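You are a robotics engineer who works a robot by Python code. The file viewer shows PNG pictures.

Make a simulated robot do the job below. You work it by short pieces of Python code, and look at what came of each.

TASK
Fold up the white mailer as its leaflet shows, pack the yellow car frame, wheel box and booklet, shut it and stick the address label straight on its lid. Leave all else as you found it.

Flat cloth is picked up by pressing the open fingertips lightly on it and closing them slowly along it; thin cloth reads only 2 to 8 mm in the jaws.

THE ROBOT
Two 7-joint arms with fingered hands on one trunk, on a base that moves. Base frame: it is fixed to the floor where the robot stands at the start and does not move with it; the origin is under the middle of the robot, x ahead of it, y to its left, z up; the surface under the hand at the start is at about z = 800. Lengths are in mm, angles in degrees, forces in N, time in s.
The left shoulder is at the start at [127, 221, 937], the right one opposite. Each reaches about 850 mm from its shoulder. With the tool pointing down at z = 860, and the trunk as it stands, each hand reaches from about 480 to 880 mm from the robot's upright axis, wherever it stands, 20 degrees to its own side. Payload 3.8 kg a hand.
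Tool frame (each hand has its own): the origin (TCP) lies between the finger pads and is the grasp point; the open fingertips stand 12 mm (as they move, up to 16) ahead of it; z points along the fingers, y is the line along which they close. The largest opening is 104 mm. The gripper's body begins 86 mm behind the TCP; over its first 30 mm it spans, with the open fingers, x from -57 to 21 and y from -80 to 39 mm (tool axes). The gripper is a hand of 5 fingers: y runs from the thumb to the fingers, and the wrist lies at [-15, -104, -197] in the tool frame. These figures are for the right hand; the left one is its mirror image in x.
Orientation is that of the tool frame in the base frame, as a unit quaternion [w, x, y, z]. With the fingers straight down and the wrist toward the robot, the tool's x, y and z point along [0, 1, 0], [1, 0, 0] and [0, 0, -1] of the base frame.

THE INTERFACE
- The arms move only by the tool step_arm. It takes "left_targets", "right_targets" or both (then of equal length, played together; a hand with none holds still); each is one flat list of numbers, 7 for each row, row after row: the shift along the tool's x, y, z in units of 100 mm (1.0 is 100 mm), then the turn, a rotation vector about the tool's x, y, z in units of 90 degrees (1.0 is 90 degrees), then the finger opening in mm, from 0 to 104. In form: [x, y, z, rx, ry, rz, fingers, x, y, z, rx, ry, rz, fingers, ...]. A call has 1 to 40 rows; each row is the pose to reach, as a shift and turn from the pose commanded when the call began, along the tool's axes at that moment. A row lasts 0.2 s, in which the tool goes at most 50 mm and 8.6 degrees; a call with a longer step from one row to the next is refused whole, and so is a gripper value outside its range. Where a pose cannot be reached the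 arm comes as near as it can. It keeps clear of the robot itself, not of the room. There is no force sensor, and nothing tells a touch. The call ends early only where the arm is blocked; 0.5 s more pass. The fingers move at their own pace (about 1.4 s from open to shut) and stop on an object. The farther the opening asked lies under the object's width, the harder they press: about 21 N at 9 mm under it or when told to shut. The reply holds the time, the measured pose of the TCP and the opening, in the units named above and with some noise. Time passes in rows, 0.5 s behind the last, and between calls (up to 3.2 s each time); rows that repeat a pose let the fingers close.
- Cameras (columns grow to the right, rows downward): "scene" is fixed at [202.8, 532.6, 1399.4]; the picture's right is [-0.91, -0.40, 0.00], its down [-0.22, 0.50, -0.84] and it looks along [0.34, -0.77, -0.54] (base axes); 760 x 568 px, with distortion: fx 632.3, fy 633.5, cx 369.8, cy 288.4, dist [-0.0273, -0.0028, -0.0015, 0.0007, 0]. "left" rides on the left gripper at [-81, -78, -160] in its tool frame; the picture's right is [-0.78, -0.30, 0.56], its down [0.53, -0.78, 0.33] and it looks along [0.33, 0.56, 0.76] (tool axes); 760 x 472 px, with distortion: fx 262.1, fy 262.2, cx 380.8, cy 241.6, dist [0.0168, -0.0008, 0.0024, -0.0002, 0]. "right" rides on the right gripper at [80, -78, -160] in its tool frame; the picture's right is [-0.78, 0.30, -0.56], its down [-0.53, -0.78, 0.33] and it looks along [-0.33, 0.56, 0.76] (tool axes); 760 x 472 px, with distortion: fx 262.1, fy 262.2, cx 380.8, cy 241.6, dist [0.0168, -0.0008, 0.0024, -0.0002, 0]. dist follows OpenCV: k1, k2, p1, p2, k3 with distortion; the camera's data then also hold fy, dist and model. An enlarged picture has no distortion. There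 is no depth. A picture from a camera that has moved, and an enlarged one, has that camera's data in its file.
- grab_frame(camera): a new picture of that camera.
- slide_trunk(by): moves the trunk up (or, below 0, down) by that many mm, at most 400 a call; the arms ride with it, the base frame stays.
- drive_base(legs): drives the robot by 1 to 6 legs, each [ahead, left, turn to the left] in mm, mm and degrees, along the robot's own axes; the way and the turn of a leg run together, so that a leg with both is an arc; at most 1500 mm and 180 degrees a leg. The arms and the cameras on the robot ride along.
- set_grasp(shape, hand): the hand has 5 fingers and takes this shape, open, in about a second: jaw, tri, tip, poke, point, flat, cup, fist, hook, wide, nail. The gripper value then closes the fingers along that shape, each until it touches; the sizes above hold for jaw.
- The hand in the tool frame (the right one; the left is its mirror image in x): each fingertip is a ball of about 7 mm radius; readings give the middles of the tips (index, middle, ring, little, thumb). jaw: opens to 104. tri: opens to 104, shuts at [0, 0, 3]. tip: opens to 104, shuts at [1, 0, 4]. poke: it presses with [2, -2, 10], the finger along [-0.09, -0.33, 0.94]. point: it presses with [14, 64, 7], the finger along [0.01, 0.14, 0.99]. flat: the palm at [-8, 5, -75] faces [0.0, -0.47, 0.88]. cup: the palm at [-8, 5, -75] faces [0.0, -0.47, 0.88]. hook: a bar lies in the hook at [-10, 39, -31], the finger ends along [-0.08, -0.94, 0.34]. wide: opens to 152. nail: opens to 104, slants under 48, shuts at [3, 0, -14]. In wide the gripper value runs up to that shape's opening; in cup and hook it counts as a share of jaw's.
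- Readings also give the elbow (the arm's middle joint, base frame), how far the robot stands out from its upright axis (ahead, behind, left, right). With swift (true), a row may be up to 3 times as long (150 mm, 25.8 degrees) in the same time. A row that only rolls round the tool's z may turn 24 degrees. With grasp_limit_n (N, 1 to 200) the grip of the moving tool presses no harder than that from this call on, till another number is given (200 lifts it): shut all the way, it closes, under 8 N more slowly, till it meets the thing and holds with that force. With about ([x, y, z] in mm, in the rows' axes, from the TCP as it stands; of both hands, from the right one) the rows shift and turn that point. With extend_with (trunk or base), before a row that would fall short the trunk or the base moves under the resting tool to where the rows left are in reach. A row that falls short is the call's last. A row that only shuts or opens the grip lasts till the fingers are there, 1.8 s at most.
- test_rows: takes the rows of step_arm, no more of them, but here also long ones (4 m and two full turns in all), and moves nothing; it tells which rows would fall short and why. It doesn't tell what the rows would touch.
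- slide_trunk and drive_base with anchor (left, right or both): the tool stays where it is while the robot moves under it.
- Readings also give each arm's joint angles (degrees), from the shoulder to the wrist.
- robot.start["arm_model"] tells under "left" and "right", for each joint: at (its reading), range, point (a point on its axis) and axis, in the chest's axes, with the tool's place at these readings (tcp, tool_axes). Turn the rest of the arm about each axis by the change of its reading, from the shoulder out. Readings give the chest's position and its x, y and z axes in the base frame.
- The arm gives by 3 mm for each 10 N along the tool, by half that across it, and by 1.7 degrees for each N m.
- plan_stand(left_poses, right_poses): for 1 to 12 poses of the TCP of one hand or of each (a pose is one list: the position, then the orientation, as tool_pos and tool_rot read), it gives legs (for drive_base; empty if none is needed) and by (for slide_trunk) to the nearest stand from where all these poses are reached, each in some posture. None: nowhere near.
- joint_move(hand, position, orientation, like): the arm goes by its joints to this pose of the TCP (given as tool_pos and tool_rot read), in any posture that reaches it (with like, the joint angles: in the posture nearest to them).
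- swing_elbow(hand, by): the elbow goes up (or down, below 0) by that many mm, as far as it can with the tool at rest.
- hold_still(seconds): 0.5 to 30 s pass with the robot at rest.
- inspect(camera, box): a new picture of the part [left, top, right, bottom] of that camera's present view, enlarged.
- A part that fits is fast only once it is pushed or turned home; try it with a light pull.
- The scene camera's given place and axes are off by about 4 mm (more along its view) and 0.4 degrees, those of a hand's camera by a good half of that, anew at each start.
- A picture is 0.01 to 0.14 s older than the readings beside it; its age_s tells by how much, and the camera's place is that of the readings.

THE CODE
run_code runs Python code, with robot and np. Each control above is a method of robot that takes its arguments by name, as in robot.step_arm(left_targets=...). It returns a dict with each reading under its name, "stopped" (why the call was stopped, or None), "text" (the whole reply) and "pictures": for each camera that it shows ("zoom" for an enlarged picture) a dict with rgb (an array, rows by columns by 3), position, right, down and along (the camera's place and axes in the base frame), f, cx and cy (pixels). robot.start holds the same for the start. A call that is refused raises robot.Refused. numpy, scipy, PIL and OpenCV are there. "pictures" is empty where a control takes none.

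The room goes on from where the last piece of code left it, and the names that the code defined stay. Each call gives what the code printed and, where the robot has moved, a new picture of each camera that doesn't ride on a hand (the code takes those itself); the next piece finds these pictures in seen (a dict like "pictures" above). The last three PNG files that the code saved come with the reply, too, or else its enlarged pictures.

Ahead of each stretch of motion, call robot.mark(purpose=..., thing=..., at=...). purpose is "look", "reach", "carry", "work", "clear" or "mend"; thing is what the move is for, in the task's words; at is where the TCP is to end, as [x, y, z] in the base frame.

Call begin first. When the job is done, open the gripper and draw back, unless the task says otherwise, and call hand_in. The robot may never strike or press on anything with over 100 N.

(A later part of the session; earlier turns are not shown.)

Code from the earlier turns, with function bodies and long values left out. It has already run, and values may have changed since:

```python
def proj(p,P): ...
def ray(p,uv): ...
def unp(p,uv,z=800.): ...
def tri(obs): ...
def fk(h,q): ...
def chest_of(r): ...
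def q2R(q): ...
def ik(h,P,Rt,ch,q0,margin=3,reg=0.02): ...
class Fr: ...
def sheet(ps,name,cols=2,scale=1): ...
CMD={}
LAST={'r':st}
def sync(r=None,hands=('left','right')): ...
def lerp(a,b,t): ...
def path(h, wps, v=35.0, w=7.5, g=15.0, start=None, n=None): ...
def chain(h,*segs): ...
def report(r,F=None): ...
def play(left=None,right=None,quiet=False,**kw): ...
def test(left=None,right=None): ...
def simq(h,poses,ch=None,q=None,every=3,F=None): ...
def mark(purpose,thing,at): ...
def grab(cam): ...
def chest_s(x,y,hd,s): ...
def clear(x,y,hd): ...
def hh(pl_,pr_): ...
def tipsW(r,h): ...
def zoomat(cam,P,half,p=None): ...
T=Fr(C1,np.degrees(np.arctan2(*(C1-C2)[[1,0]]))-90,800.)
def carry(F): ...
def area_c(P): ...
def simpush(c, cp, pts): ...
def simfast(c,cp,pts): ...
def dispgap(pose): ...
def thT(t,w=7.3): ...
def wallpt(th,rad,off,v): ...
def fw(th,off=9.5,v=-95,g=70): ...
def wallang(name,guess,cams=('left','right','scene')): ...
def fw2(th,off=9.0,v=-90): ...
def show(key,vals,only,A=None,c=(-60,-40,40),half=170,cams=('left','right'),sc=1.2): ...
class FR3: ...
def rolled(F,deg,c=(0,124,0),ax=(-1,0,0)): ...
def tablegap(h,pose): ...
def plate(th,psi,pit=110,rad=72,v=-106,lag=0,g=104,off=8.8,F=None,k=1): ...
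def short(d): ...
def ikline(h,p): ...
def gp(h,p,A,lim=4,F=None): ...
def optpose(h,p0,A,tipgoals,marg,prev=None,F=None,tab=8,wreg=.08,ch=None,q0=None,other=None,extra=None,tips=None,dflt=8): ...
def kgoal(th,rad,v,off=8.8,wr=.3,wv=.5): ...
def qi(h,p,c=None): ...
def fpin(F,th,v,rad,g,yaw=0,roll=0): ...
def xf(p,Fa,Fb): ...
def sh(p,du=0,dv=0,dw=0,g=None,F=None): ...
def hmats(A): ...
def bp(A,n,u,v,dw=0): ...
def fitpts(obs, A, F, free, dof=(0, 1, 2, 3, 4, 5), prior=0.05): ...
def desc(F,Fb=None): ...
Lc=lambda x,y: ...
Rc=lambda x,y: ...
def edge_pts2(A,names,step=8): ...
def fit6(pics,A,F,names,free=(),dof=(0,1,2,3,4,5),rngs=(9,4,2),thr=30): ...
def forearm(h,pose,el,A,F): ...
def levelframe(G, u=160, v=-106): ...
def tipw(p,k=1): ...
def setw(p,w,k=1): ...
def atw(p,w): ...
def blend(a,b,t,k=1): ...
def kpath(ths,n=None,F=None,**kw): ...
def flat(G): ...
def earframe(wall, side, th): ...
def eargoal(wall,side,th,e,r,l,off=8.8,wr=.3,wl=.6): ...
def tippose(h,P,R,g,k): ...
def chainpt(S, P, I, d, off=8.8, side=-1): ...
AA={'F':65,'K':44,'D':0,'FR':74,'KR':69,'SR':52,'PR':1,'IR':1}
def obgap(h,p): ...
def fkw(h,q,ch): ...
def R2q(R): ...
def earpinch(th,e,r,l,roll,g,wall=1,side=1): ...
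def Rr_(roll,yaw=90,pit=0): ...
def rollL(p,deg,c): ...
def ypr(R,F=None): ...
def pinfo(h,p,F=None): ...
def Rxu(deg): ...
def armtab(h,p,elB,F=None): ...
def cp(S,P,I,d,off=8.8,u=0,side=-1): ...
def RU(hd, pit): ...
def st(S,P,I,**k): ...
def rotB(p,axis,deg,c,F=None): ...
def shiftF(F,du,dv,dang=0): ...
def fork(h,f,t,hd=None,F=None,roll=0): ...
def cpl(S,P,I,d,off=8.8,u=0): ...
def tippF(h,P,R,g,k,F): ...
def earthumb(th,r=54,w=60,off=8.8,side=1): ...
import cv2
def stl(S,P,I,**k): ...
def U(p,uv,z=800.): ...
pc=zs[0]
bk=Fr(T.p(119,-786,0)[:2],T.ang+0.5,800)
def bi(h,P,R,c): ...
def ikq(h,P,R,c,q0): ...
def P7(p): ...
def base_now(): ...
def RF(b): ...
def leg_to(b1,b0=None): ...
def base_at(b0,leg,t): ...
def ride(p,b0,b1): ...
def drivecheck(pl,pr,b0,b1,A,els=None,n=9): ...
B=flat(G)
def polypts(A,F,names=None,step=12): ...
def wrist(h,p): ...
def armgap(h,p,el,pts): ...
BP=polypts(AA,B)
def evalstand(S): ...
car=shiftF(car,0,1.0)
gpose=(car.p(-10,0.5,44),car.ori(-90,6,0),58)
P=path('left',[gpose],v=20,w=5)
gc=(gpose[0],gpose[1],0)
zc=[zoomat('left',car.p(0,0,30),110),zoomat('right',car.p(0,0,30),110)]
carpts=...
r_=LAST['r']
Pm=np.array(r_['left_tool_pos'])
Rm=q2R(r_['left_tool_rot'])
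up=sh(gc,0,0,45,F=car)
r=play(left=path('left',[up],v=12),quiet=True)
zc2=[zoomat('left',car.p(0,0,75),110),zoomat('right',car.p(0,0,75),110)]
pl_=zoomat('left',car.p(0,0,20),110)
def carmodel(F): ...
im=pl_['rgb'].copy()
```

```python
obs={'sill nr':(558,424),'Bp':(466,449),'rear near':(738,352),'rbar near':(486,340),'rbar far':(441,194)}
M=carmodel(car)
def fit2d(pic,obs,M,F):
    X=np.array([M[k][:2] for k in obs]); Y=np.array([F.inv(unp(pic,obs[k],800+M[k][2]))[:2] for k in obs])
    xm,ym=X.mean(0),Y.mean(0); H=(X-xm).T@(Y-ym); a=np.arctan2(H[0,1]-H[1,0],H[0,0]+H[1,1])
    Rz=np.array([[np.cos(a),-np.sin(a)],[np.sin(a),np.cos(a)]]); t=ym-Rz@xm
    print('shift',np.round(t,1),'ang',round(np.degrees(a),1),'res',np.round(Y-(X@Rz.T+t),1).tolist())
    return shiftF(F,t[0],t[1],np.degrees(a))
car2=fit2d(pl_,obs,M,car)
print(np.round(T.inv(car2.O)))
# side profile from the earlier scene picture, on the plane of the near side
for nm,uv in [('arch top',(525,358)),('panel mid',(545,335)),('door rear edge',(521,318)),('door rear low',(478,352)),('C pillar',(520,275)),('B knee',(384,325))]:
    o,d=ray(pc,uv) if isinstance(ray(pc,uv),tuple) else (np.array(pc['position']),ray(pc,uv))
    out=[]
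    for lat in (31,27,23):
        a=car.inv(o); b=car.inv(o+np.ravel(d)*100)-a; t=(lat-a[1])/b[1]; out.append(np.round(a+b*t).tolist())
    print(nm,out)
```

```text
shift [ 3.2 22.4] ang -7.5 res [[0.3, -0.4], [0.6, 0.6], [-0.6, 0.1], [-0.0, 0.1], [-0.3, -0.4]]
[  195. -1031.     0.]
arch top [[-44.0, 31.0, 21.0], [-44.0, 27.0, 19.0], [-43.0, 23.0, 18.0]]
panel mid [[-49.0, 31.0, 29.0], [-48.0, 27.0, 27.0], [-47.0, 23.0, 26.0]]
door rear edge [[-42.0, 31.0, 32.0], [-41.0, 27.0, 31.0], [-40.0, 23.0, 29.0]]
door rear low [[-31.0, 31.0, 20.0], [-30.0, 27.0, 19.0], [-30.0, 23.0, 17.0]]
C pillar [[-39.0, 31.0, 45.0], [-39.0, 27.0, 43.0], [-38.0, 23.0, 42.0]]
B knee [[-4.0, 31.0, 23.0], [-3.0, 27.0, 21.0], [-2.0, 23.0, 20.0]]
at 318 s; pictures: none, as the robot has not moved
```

```python
car=car2
mark('mend','yellow car frame',car.p(-40,0,25))
r=robot.set_grasp(shape='tri',hand='left'); LAST['r']=r
print(r['left_fingertips'],r['left_opening'],r['left_shape'])
CMD['left']=(CMD['left'][0],CMD['left'][1],104.0)
report(r,car)
sheet([grab('left'),zoomat('right',CMD['left'][0],130)],'z.png',2)
```

```text
[[-9.2, 55.3, 4.4], [9.2, 55.4, 4.6], [25.0, -7.3, -54.3], [36.1, -10.4, -57.6], [0.3, -57.2, 1.5]] 97.9 tri
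left uvw [-10.7 -24.1  89.8] err [-0.5 -0.7  0.8] ang 0.0 open 97.9 q [88, 11, -48, 58, 64, -69, -16] elb [-158.  381.  178.]
right uvw [-2.495e+02  1.000e-01  1.700e+02] err [-0.9  0.9 -0.8] ang 0.1 open 68.0 q [71, 50, -31, 116, 89, -80, -8] elb [-625. -137.  156.]
at 319 s; pictures: scene, z.png
```

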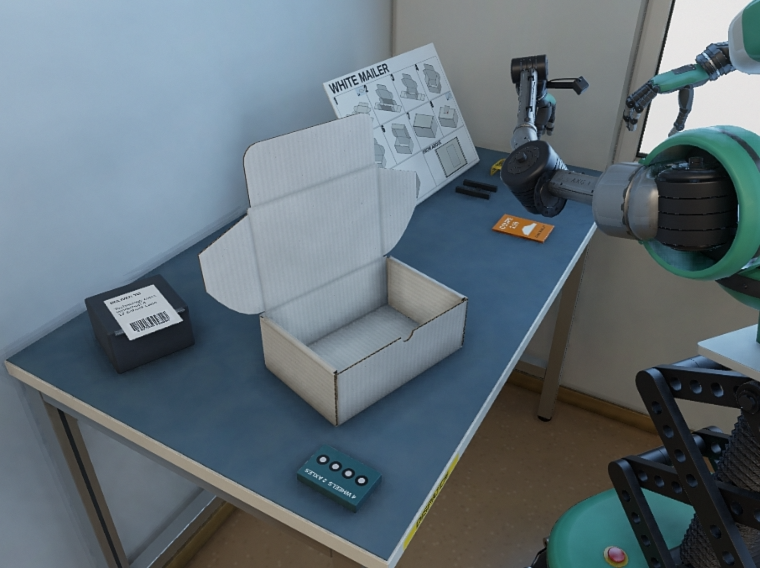

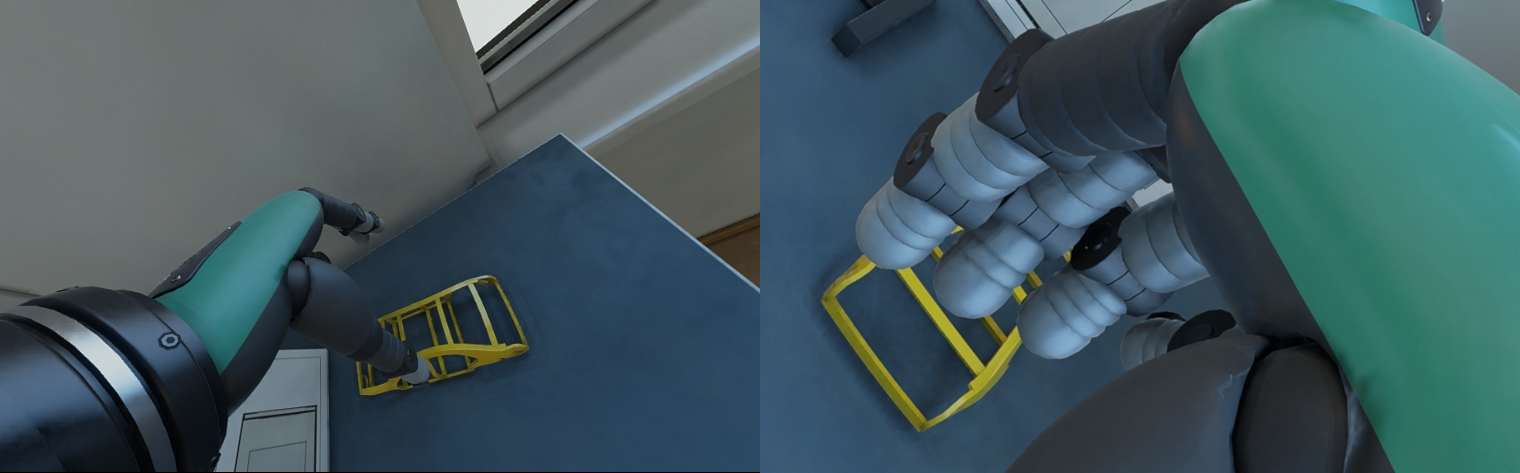

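```python
g0=(car.p(-36,0,70),car.ori(-90,3,0),88)
g1=(car.p(-41,0,24.3),car.ori(-90,2,0),82)
P=path('left',[g0,g1],v=16,w=5,g=10)
print(test(left=P)[:22],[hh(p,CMD['right'])[0] for p in P])
r=play(left=P+[P[-1]],quiet=True); report(r,car)
print(np.round([car.inv(t) for t in tipsW(r,'left')],1))
gc=(g1[0],g1[1],0)
r=play(left=[gc],grasp_limit_n=12,quiet=True); report(r,car)
print(np.round([car.inv(t) for t in tipsW(r,'left')],1))
zc=[zoomat('left',car.p(0,0,20),110),zoomat('right',car.p(0,0,20),110)]
sheet(zc,'z.png',2)
```

```text
every row is in reach
left fingertips at the last pose, as now bent (base frame): [[365.0, -929.0, 822.0], [383.0, -932.0, 821.0], [411.0, -872.0, 878.0], [423.0, -872.0, 883.0], [397.0, -818.0, 820.0]]
every row is in reach
 [81, 81, 82, 81, 81, 82]
left uvw [-40.9   0.8  24.4] err [0.1 0.8 0.1] ang 0.2 open 82.1 q [80, 14, -49, 65, 66, -70, -21] elb [-165.  400.  142.]
right uvw [-2.496e+02  1.000e-01  1.701e+02] err [-1.   0.9 -0.7] ang 0.1 open 68.0 q [71, 50, -31, 116, 89, -80, -8] elb [-625. -137.  156.]
[[-49.4 -49.2  22. ]
 [-31.8 -47.5  22.3]
 [-14.6  10.9  81.2]
 [ -4.7  10.7  85.9]
 [-41.2  49.7  19.8]]
left uvw [-40.8   0.8  24.5] err [0.2 0.8 0.2] ang 0.2 open 63.0 q [80, 14, -49, 65, 66, -70, -21] elb [-163.  399.  141.]
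right uvw [-2.495e+02  1.000e-01  1.700e+02] err [-0.9  0.9 -0.8] ang 0.1 open 68.0 q [71, 50, -31, 116, 89, -80, -8] elb [-625. -137.  156.]
[[-49.4 -36.9  21.2]
 [-32.3 -36.3  20.9]
 [-14.5  10.9  81.3]
 [ -4.6  10.7  86. ]
 [-41.7  42.3  20.1]]
at 322 s; pictures: scene, z.png
```

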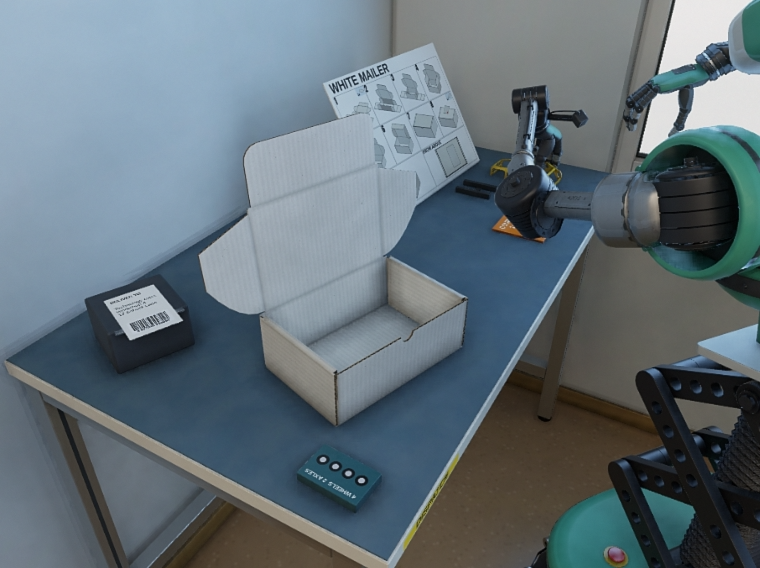

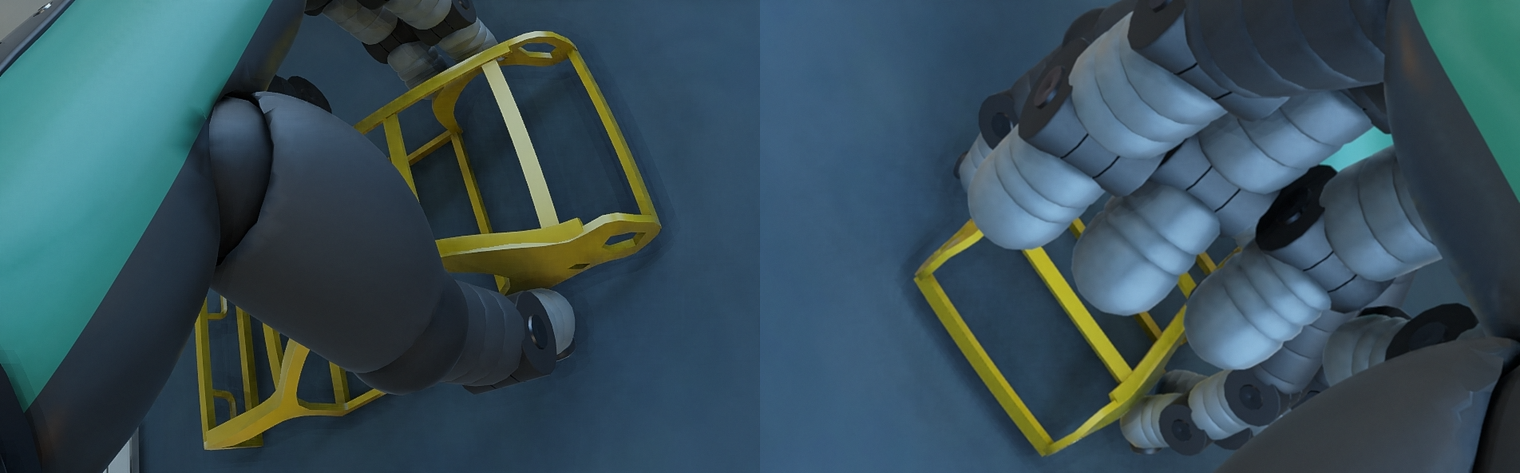

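```python
r_=LAST['r']; Pm=np.array(r_['left_tool_pos']); Rm=q2R(r_['left_tool_rot'])
carg=shiftF(car,0,2.0)
CART=np.array([Rm.T@(carg.p(*c)-Pm) for c in carpts])
up=sh(gc,0,0,24,F=car)
mark('carry','yellow car frame',B.p(15,-68,27))
r=play(left=path('left',[up],v=8),quiet=True); report(r,car)
zc2=[zoomat('left',car.p(0,0,44),110),zoomat('right',car.p(0,0,44),110)]
sheet([zc[0]]+zc2,'z.png',2)
```

```text
left uvw [-41.    0.9  48.3] err [0.  0.9 0. ] ang 0.2 open 58.2 q [82, 14, -48, 65, 66, -72, -20] elb [-159.  399.  149.]
right uvw [-249.4   -0.   169.9] err [-0.9  0.8 -0.9] ang 0.1 open 68.0 q [71, 50, -31, 116, 89, -80, -8] elb [-625. -137.  156.]
at 323 s; pictures: scene, z.png
```

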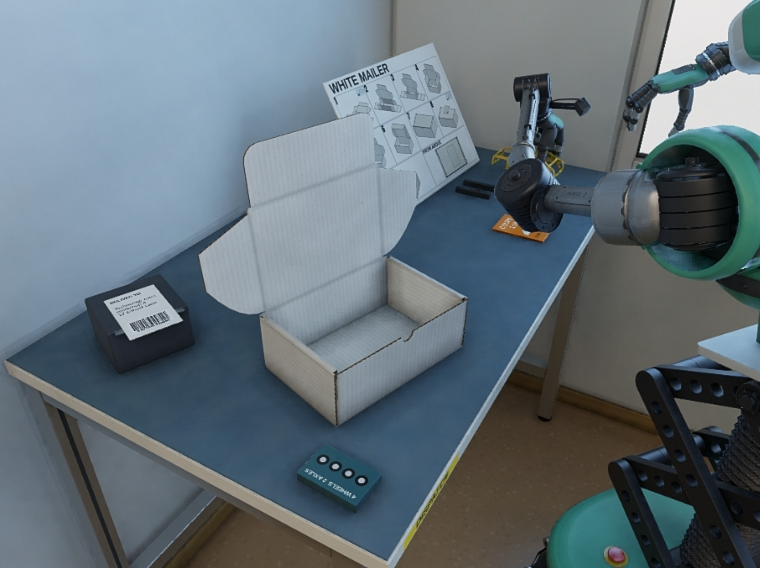

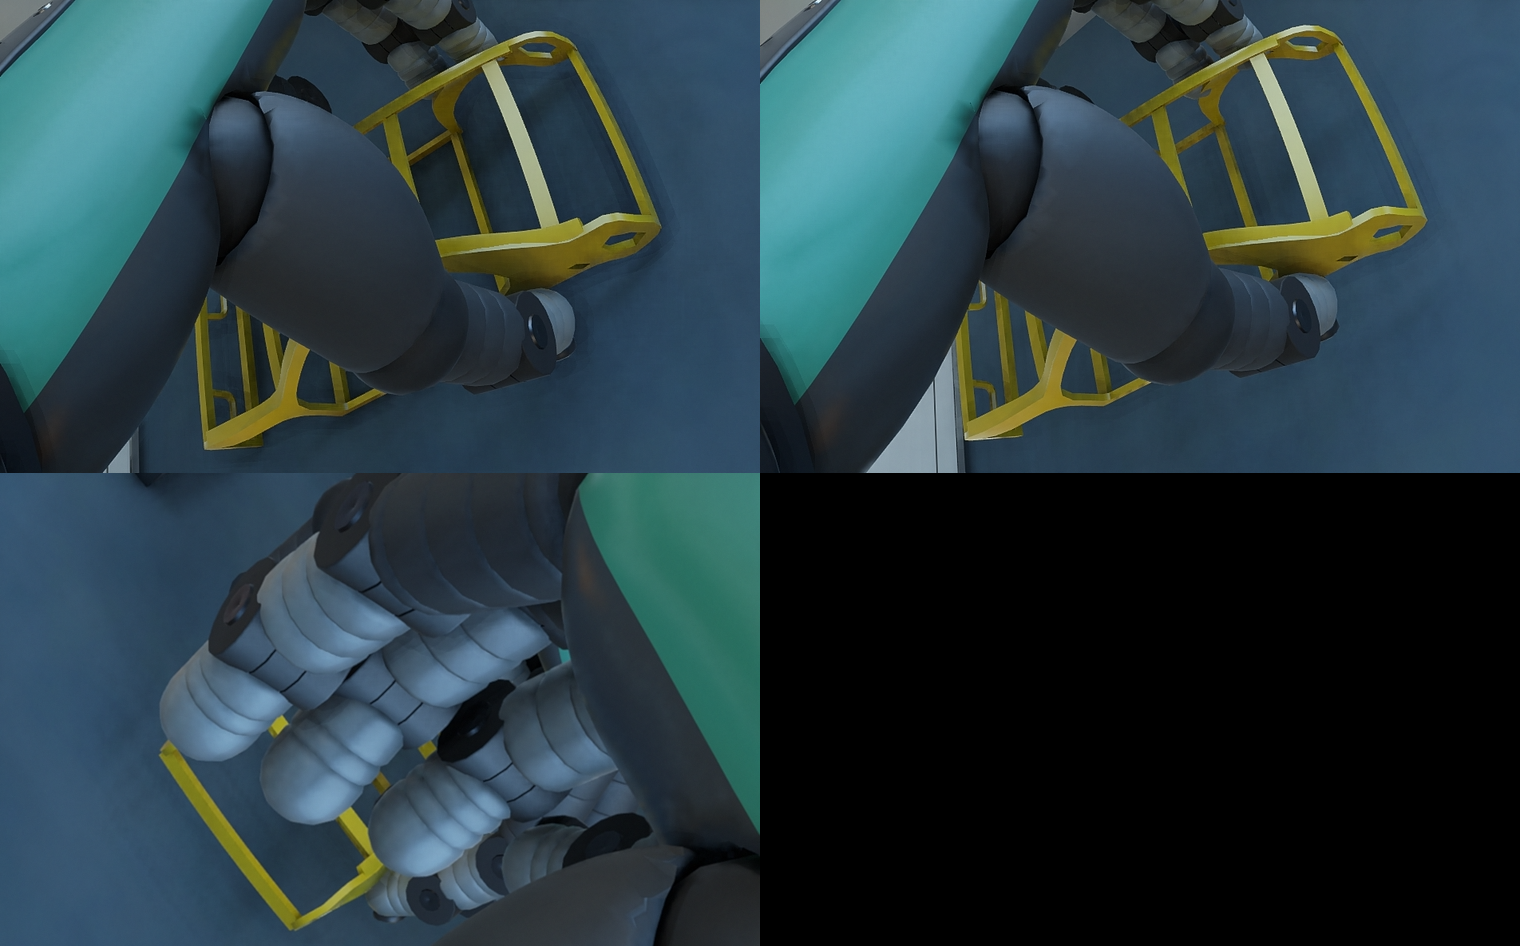

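```python
b1=base_now(); F1=RF(b1); c1=chest_of(LAST['r'])
qL=np.array(LAST['r']['left_joint angles']); qR=np.array(LAST['r']['right_joint angles'])
tl=(F1.p(520,110,190),F1.ori(-32,6,0),0)
m1=(car.p(-50,25,110),lerp(CMD['left'],tl,0.2)[1],0)
P=path('left',[m1,tl],v=26,w=5)
qe=simq('left',P,every=3)
def carW(p): return np.array([p[0]+p[1]@c for c in CART])
def mind(a,b): return round(float(np.linalg.norm(a[:,None]-b[None],axis=2).min()))
print([(hh(p,CMD['right'])[0],round(T.inv(carW(p)[-1])[0])) for p in P])
eL=fk if False else None
sL=ik('left',tl[0],tl[1],c1,qe); eL=sL[-1]; print(np.round(F1.inv(eL)),armgap('left',tl,eL,BP))
S0=(-160,-290,-25)
leg=leg_to(S0)
for t in np.linspace(0,1,6):
    b=base_at(b1,leg,t); L=ride(tl,b1,b); e=ride((eL,np.eye(3),0),b1,b)[0]; er=ride((np.array(LAST['r']['right_elbow']),np.eye(3),0),b1,b)[0]
    print(np.round(b),clear(*b),armgap('left',L,e,BP),mind(carW(L),BP),gp('left',(L[0],L[1],60),AA,40),'Relb',np.round(T.inv(er)))
c=chest_s(*S0,90)
print(np.round(RF(S0).inv(bk.O)),ikq('right',bk.p(0,0,10),bk.ori(90,0,0),c,qR))
L=ride(tl,b1,S0); print(hh((L[0],L[1],60),(bk.p(0,0,10),bk.ori(90,0,0),100)),hh((L[0],L[1],60),(bk.p(0,0,100),bk.ori(90,0,0),100)))
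```

```text
0 [83, 16, -48, 70, 66, -75, -16] 0.0 0.0 [  -8. -351.  155.]
3 [82, 24, -45, 87, 64, -81, -2] 0.0 0.0 [  -4. -309.  158.]
6 [78, 34, -40, 106, 63, -87, 13] 0.0 0.0 [ -10. -256.  154.]
9 [77, 42, -34, 121, 65, -93, 26] 0.0 0.0 [ -21. -211.  161.]
[(78, 270), (84, 267), (94, 262), (108, 253), (108, 245), (110, 235), (115, 226), (122, 217), (131, 207), (144, 197)]
[297. 405. 161.] 37
[ -97. -400.  -45.] (380, 162) 37 285 {} Relb [ -439. -1114.   156.]
[-107. -376.  -41.] (368, 175) 7 223 {} Relb [ -416. -1094.   156.]
[-118. -353.  -37.] (351, 190) -2 163 {} Relb [ -395. -1073.   156.]
[-130. -331.  -33.] (333, 208) 17 107 {} Relb [ -375. -1051.   156.]
[-145. -310.  -29.] (321, 228) 52 68 {} Relb [ -356. -1027.   156.]
[-160. -290.  -25.] (316, 251) 95 46 {} Relb [ -339. -1002.   156.]
[631. -83.   0.] ([87, 13, -47, 43, 86, -98, -84], 0.0, [-192.0, -872.0, 170.0])
(164, np.str_('f0'), np.str_('palm')) (124, np.str_('f0'), np.str_('f1'))
at 323 s; pictures: none, as the robot has not moved
```

```python
tl=(F1.p(510,110,235),F1.ori(-32,8,0),0)
m1=(car.p(-50,25,120),lerp(CMD['left'],tl,0.2)[1],0)
P=path('left',[m1,tl],v=26,w=5)
print(test(left=P)[:22])
r=play(left=P,quiet=True); report(r,T)
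eL=np.array(r['left_elbow']); gs=[]
for t in np.linspace(0,1,11):
    b=base_at(b1,leg,t); L=ride(tl,b1,b); e=ride((eL,np.eye(3),0),b1,b)[0]
    gs.append((armgap('left',L,e,BP),mind(carW(L),BP)))
print(gs)
if min(g[0] for g in gs)>=12 and min(g[1] for g in gs)>=30 and r['left_opening']>50:
    mark('reach','booklet',bk.p(0,0,10))
    r=robot.drive_base(legs=[leg]); LAST['r']=r; gl=CMD['left'][2]; sync(r); CMD['left']=(CMD['left'][0],CMD['left'][1],0)
    print(r['stopped'],base_now()); report(r,T)
    sheet([grab('left'),grab('right')],'z.png',2)
print(CMD['left'][2],CMD['right'][2])
```

```text
every row is in reach
left fingertips at the last pose, as now bent (base frame): [[342.0, -717.0, 1036.0], [359.0, -713.0, 1036.0], [363.0, -659.0, 1096.0], [373.0, -655.0, 1101.0], [333.0, -644.0, 1027.0]]
every row is in reach

left uvw [  91.5 -836.4  233.8] err [ 1.6  1.6 -1.2] ang 0.3 open 57.7 q [82, 42, -32, 120, 69, -96, 27] elb [ 114. -478.  183.]
right uvw [  -53.5 -1009.3   170.1] err [-0.9  1.3 -0.7] ang 0.1 open 68.0 q [71, 50, -31, 116, 89, -80, -8] elb [ -439. -1114.   156.]
[(33, 280), (38, 249), (27, 219), (20, 190), (19, 161), (23, 134), (31, 109), (44, 88), (60, 76), (78, 68), (98, 53)]
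None [-162.1 -294.9  -24.5]
left uvw [  65. -563.  234.] err [0. 0. 0.] ang 0.0 open 57.7 q [82, 42, -32, 120, 69, -97, 28] elb [ -36. -220.  182.]
right uvw [ -10.6 -774.4  169.6] err [0. 0. 0.] ang 0.0 open 68.0 q [71, 50, -31, 116, 89, -80, -8] elb [ -340. -1000.   158.]
0 70.0
at 327 s; pictures: scene, z.png
```

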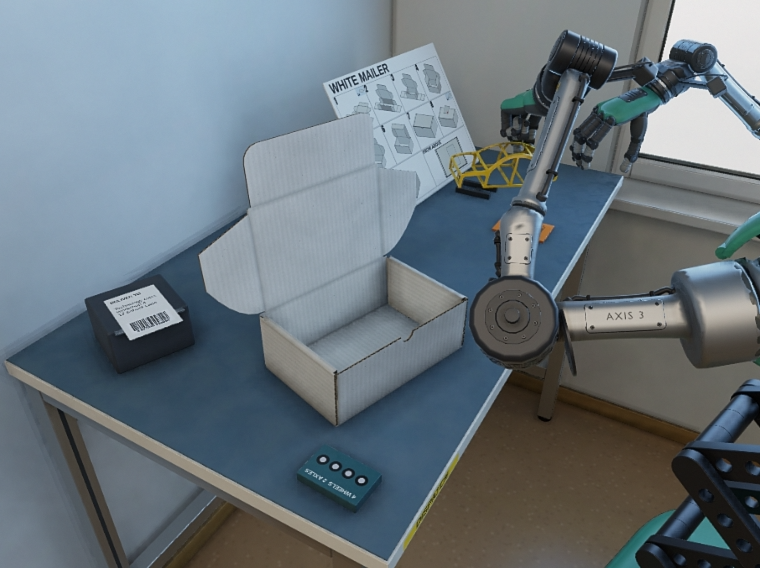

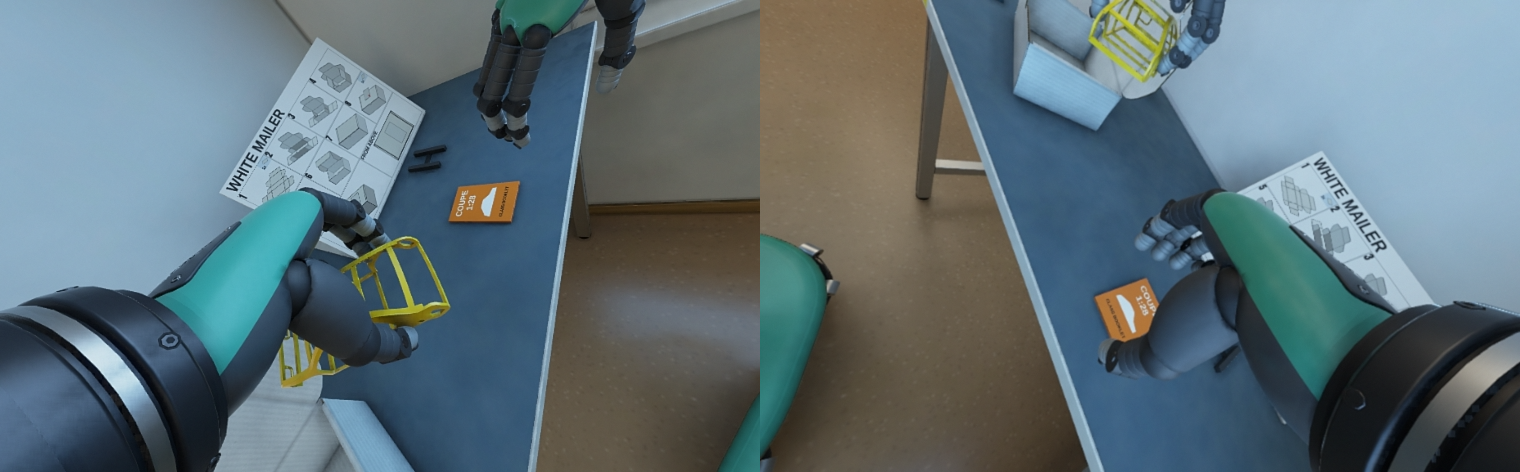

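```python
zb=[zoomat('left',bk.p(0,0,3),80),zoomat('right',bk.p(0,0,3),80)]
ims=[]
for z in zb:
    im=z['rgb'].copy()
    pts=np.array([np.ravel(proj(z,bk.p(u,v,6))) for u,v in [(-52,-39.5),(52,-39.5),(52,39.5),(-52,39.5)]])
    print(np.round(pts))
    cv2.polylines(im,[pts.astype(np.int32)],True,(0,255,0),1); ims.append(dict(z,rgb=im))
sheet(zb+ims,'z.png',2)
```

```text
[[686.  46.]
 [190. 101.]
 [104. 404.]
 [614. 399.]]
[[286. 533.]
 [628. 321.]
 [475.   2.]
 [117. 136.]]
at 327 s; pictures: z.png
```

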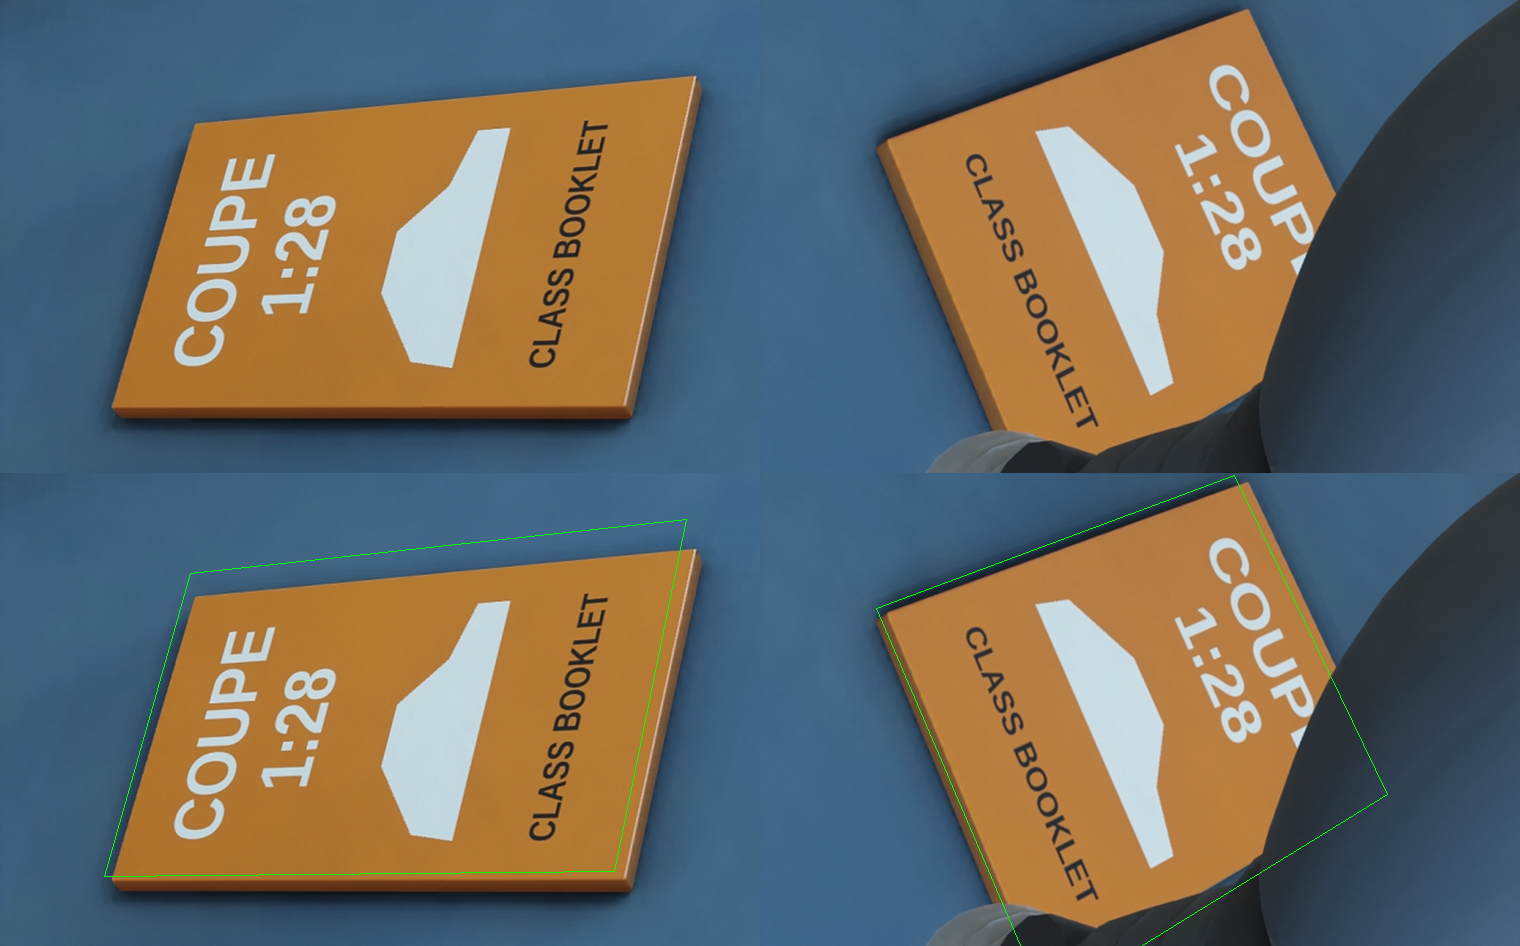

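```python
for z in (804,806,808):
    print(z,[np.round(bk.inv(unp(zb[0],uv,z))[:2],1).tolist() for uv in [(695,76),(195,124),(112,407),(625,405)]],[np.round(bk.inv(unp(zb[1],uv,z))[:2],1).tolist() for uv in [(488,9),(127,140)]])
print('bottom',[np.round(bk.inv(unp(zb[0],uv,800))[:2],1).tolist() for uv in [(702,89),(118,418),(632,419)]],np.round(bk.inv(unp(zb[1],(116,150),800))[:2],1))
for a,b in [((625,405),(127,140)),((112,407),(488,9))]:
    t_=tri([(zb[0],a),(zb[1],b)]); print(np.round(bk.inv(t_[0]),1),t_[1])
```

```text
804 [[-54.0, -33.6], [50.3, -34.3], [51.2, 39.3], [-53.4, 39.8]] [[57.1, 37.2], [-49.0, 38.3]]
806 [[-54.7, -32.1], [49.1, -32.8], [50.0, 40.4], [-54.1, 40.9]] [[55.1, 36.9], [-50.3, 38.0]]
808 [[-55.4, -30.6], [47.9, -31.3], [48.7, 41.5], [-54.7, 42.0]] [[53.0, 36.6], [-51.7, 37.8]]
bottom [[-54.5, -33.3], [51.4, 39.8], [-53.8, 40.5]] [-49.5  37.8]
[-51.8  38.9   4.8] [2.032486009391521, 2.0324860093914467]
[53.3 37.8  4.7] [2.3958530020736606, 2.3958530020734594]
at 327 s; pictures: none, as the robot has not moved
```

```python
bk=shiftF(bk,1.0,2.0,-0.3)
mark('reach','booklet',bk.p(0,0,10))
r=robot.set_grasp(shape='tri',hand='right'); LAST['r']=r
CMD['right']=(CMD['right'][0],CMD['right'][1],104.0)
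k0=(bk.p(-6,0,55),bk.ori(90,2,0),96)
k1=(bk.p(0,0,20),bk.ori(90,1,0),90)
k2=(bk.p(0,0,9.8),bk.ori(90,1,0),90)
P=chain('right',([k0,k1],dict(v=26,w=6)),([k2],dict(v=6)))
simq('right',P,every=3)
print(test(right=P)[:22],[hh((CMD['left'][0],CMD['left'][1],60),p)[0] for p in P])
r=play(right=P,quiet=True); report(r,bk)
print(np.round([bk.inv(t) for t in tipsW(r,'right')],1))
sheet([zoomat('left',bk.p(0,0,3),90),zoomat('right',bk.p(0,0,3),90)],'z.png',2)
```

```text
0 [72, 46, -33, 110, 90, -82, -16] 0.0 0.0 [-274. -836.  150.]
3 [76, 36, -39, 91, 93, -88, -40] 0.0 0.0 [-238. -793.  147.]
6 [83, 24, -45, 65, 93, -96, -64] 0.0 0.0 [-201. -736.  164.]
9 [87, 14, -50, 44, 90, -97, -83] 0.0 0.0 [-183. -686.  177.]
11 [87, 14, -50, 43, 90, -96, -84] 0.0 0.0 [-184. -685.  173.]
every row is in reach
right fingertips at the last pose, as now bent (base frame): [[374.0, -571.0, 809.0], [392.0, -572.0, 809.0], [401.0, -640.0, 866.0], [411.0, -643.0, 871.0], [371.0, -688.0, 809.0]]
every row is in reach
 [138, 136, 137, 140, 145, 153, 158, 165, 175, 189, 192, 195]
left uvw [-56.7 222.3 235.1] err [-2.5  1.1  1.1] ang 0.2 open 57.7 q [82, 42, -32, 120, 69, -97, 27] elb [-154.  564.  182.]
right uvw [-0.3  0.1 11.8] err [-0.3  0.1  2. ] ang 0.3 open 93.4 q [86, 14, -49, 45, 89, -96, -83] elb [-311.  -94.  168.]
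[[ -8.9  50.5   7. ]
 [  8.6  51.9   9. ]
 [ 24.5  -8.2  67. ]
 [ 36.2  -9.5  74.2]
 [  0.  -52.8   7.3]]
at 331 s; pictures: scene, z.png
```

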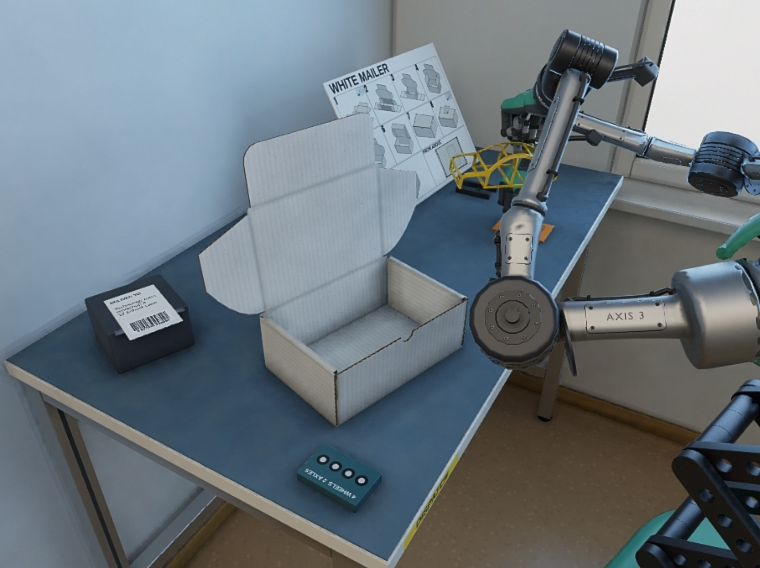

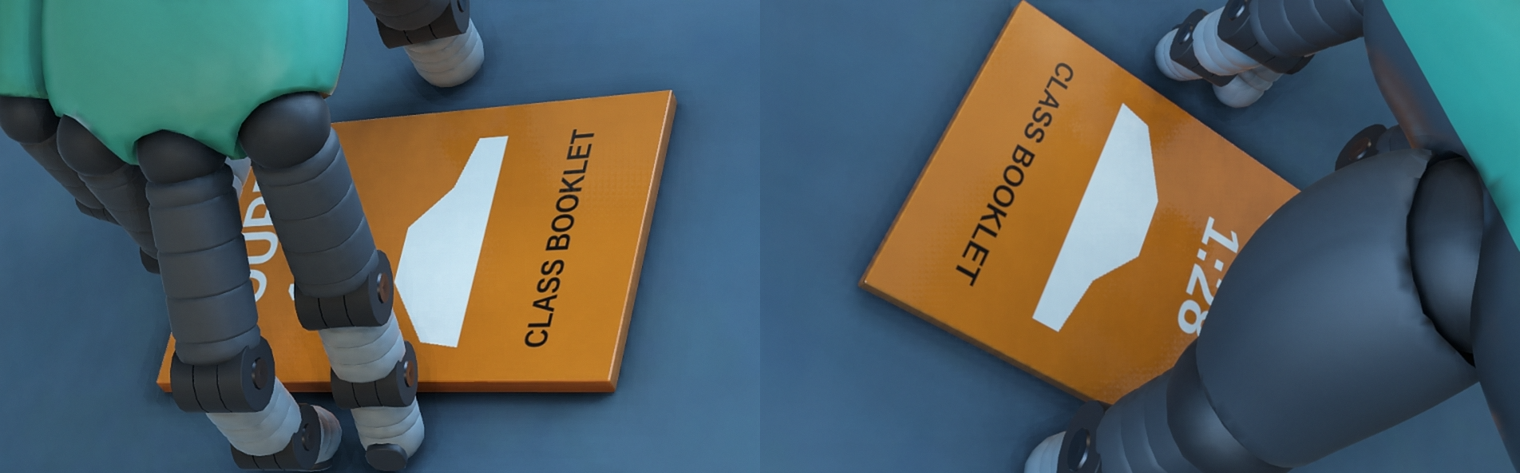

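```python
kc=(k2[0],k2[1],0)
r=play(right=[kc]*4,grasp_limit_n=10,quiet=True); report(r,bk)
print(np.round([bk.inv(t) for t in tipsW(r,'right')],1))
za=zoomat('right',bk.p(0,0,3),90)
if 66<r['right_opening']<82:
    mark('carry','booklet',B.p(-16,50,40))
    r=play(right=path('right',[sh(kc,0,0,16,F=bk)],v=5),quiet=True); report(r,bk)
    print(np.round([bk.inv(t) for t in tipsW(r,'right')],1))
sheet([za,zoomat('right',bk.p(0,0,17),90),zoomat('left',bk.p(0,0,12),90)],'z.png',2)
```

```text
left uvw [-56.9 222.6 235.1] err [-2.7  1.4  1.1] ang 0.2 open 57.7 q [82, 42, -32, 120, 69, -97, 27] elb [-154.  564.  182.]
right uvw [-0.9 -1.5 12.2] err [-0.9 -1.5  2.4] ang 0.5 open 80.1 q [86, 14, -49, 45, 89, -96, -83] elb [-315.  -94.  171.]
[[ -9.5  45.3   7.4]
 [  8.3  40.2   8.7]
 [ 24.   -8.1  74.6]
 [ 34.   -9.2  79.1]
 [ -0.3 -44.4   7.6]]
left uvw [-56.4 222.3 235. ] err [-2.2  1.1  1. ] ang 0.1 open 57.8 q [82, 42, -32, 120, 69, -97, 27] elb [-154.  564.  182.]
right uvw [-1.1  0.9 26.6] err [-1.1  0.9  0.8] ang 0.1 open 37.0 q [87, 14, -48, 46, 89, -98, -82] elb [-313.  -98.  176.]
[[ -9.3  27.9  23.3]
 [  8.2  20.9  22.9]
 [ 24.4  -6.5  81.1]
 [ 34.8  -9.3  88.3]
 [ -1.1 -24.9  23.8]]
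at 335 s; pictures: scene, z.png
```

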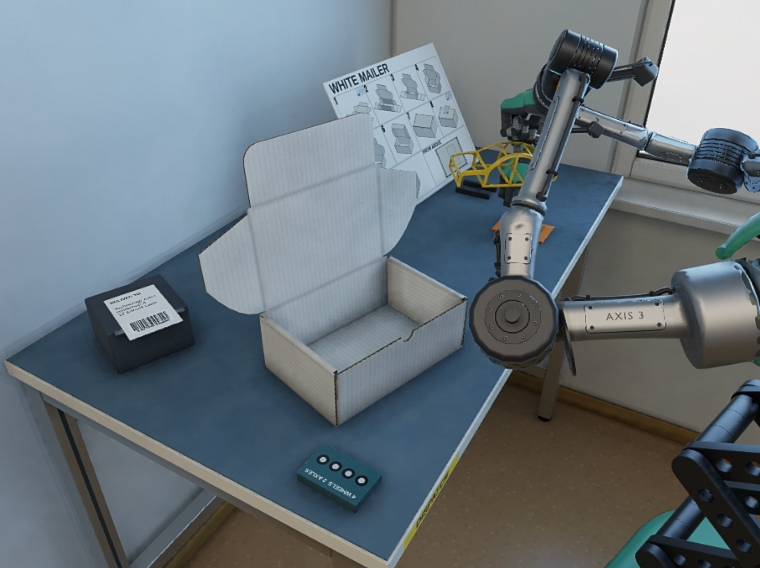

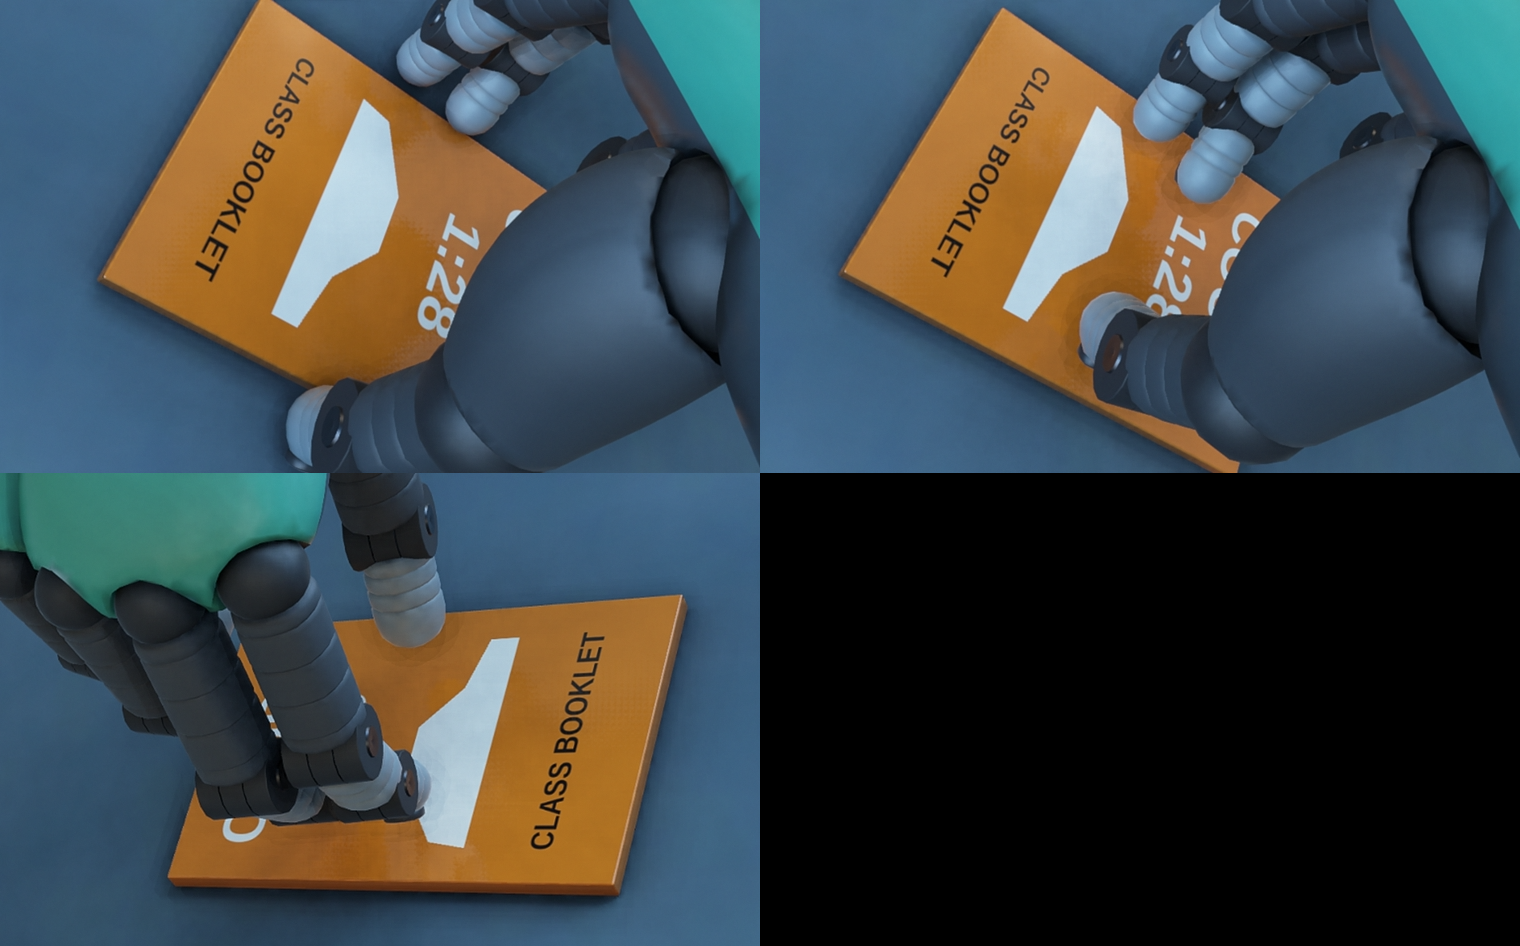

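```python
zl=zoomat('left',bk.p(-60,0,0),150); zr=zoomat('right',bk.p(-60,0,0),150)
ims=[]
for z in (zl,zr):
    im=z['rgb'].copy()
    pts=np.array([np.ravel(proj(z,bk.p(u,v,5))) for u,v in [(-52,-37),(52,-37),(52,37),(-52,37)]])
    cv2.polylines(im,[pts.astype(np.int32)],True,(0,255,0),1)
    pts=np.array([np.ravel(proj(z,T.p(0,v,0))) for v in np.linspace(-900,-680,8)])
    cv2.polylines(im,[pts.astype(np.int32)],False,(255,0,0),1); ims.append(dict(z,rgb=im))
sheet(ims,'z.png',2)
print(T.inv(bk.O))
```

```text
[ 119.98250885 -783.99134962    0.        ]
at 336 s; pictures: z.png
```

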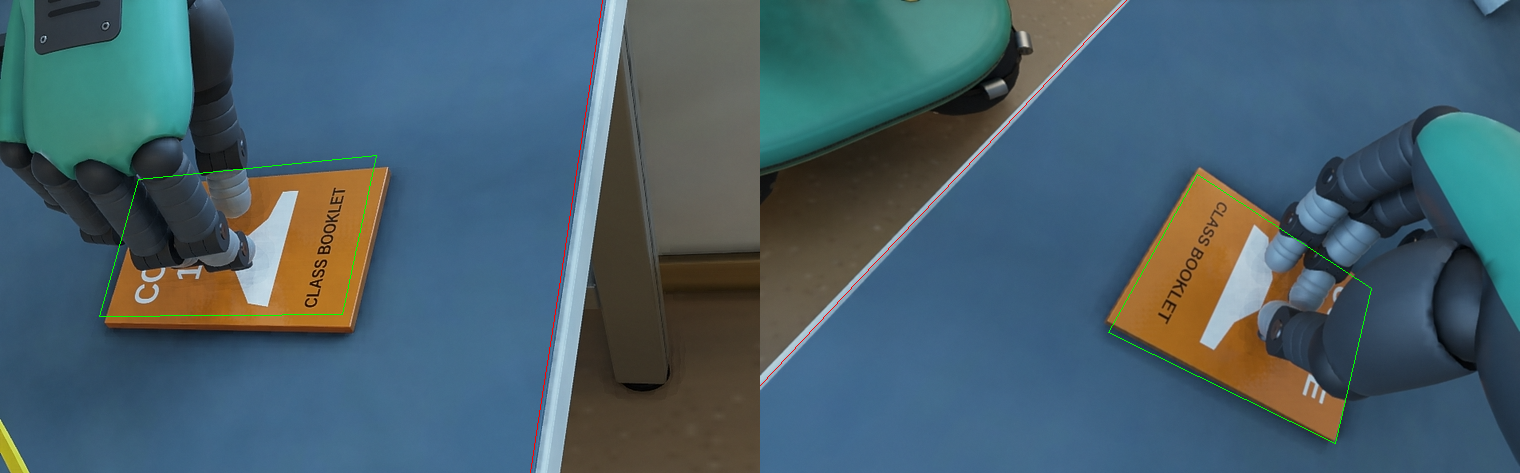

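```python
bk=shiftF(bk,-1,2.5)
Rk=bk.ori(90,1,0)
d0=(bk.p(14,0,22),Rk,42); d1=(bk.p(14,0,13.6),Rk,42); d2=(bk.p(14-107,0,13.6),Rk,42)
P=chain('right',([d0],dict(v=10)),([d1],dict(v=5)),([d2],dict(v=14)))
print(test(right=P)[:22],min(hh((CMD['left'][0],CMD['left'][1],60),p)[0] for p in P))
mark('mend','booklet (slide it to the edge)',d2[0])
r=play(right=P,quiet=True); report(r,bk)
bk2=shiftF(bk,-106,0)
zl=zoomat('left',bk2.p(0,0,0),110); zr=zoomat('right',bk2.p(-10,0,0),100)
def ovl(z,F,pts3,col=(0,255,0),closed=True):
    im=z['rgb'].copy(); pts=np.array([np.ravel(proj(z,F.p(*c))) for c in pts3])
    cv2.polylines(im,[np.round(pts).astype(np.int32)],closed,col,1); return dict(z,rgb=im)
BKO=[(-52,-37,5),(52,-37,5),(52,37,5),(-52,37,5)]
sheet([ovl(ovl(z,bk2,BKO),T,[(0,v,0) for v in np.linspace(-900,-680,8)],(255,0,0),False) for z in (zl,zr)],'z.png',2)
```

```text
every row is in reach
right fingertips at the last pose, as now bent (base frame): [[277.0, -603.0, 810.0], [293.0, -615.0, 810.0], [308.0, -627.0, 869.0], [318.0, -631.0, 876.0], [283.0, -628.0, 811.0]]
every row is in reach
 186
left uvw [-55.7 219.9 235.2] err [-2.5  1.2  1.2] ang 0.1 open 57.1 q [82, 42, -32, 120, 69, -97, 28] elb [-153.  561.  183.]
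right uvw [-92.6  -0.9  16.9] err [ 0.4 -0.9  3.3] ang 0.4 open 43.0 q [72, 33, -45, 83, 94, -96, -67] elb [-390. -164.  124.]
at 339 s; pictures: scene, z.png
```

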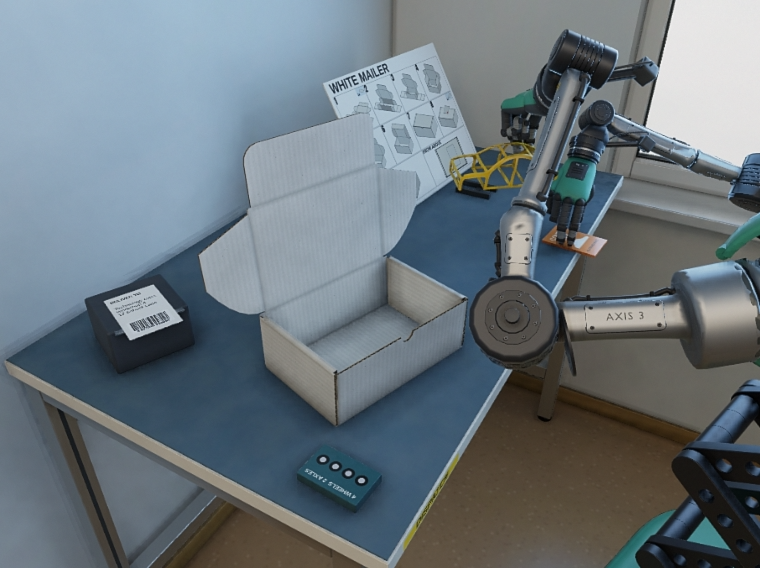

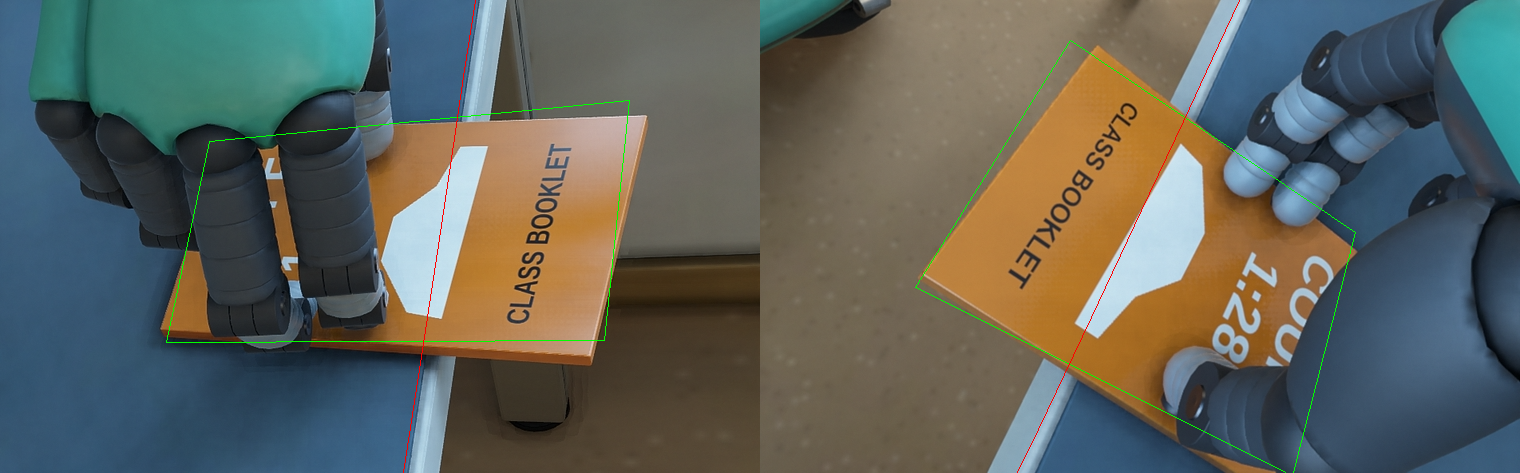

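```python
Mb={'a':(-52,37,5),'b':(-52,-37,5),'c':(52,37,5),'d':(52,-37,5)}
bkR=fit2d(zr,{'a':(338,46),'b':(163,275),'c':(596,252)},Mb,bk2)
bkL=fit2d(zl,{'b':(647,116),'a':(592,357),'c':(160,328)},Mb,bk2)
bk=Fr((bkR.O[:2]*0.65+bkL.O[:2]*0.35),(bkR.ang+bkL.ang)/2,800)
print(np.round(T.inv(bk.O),1),[np.round(T.inv(bk.p(u,v,0)),1)[0] for u,v in [(-42,44),(-24,44),(-33,-44),(-52,37),(-52,-37)]])
```

```text
shift [ 2.1 -1.2] ang -4.6 res [[1.9, 0.6], [0.9, -0.2], [-2.8, -0.4]]
shift [-1.   0.3] ang -5.4 res [[0.2, 0.4], [-0.6, -0.3], [0.4, -0.1]]
[  14.  -782.5    0. ] [np.float64(-24.2), np.float64(-6.2), np.float64(-22.6), np.float64(-34.7), np.float64(-41.0)]
at 339 s; pictures: none, as the robot has not moved
```

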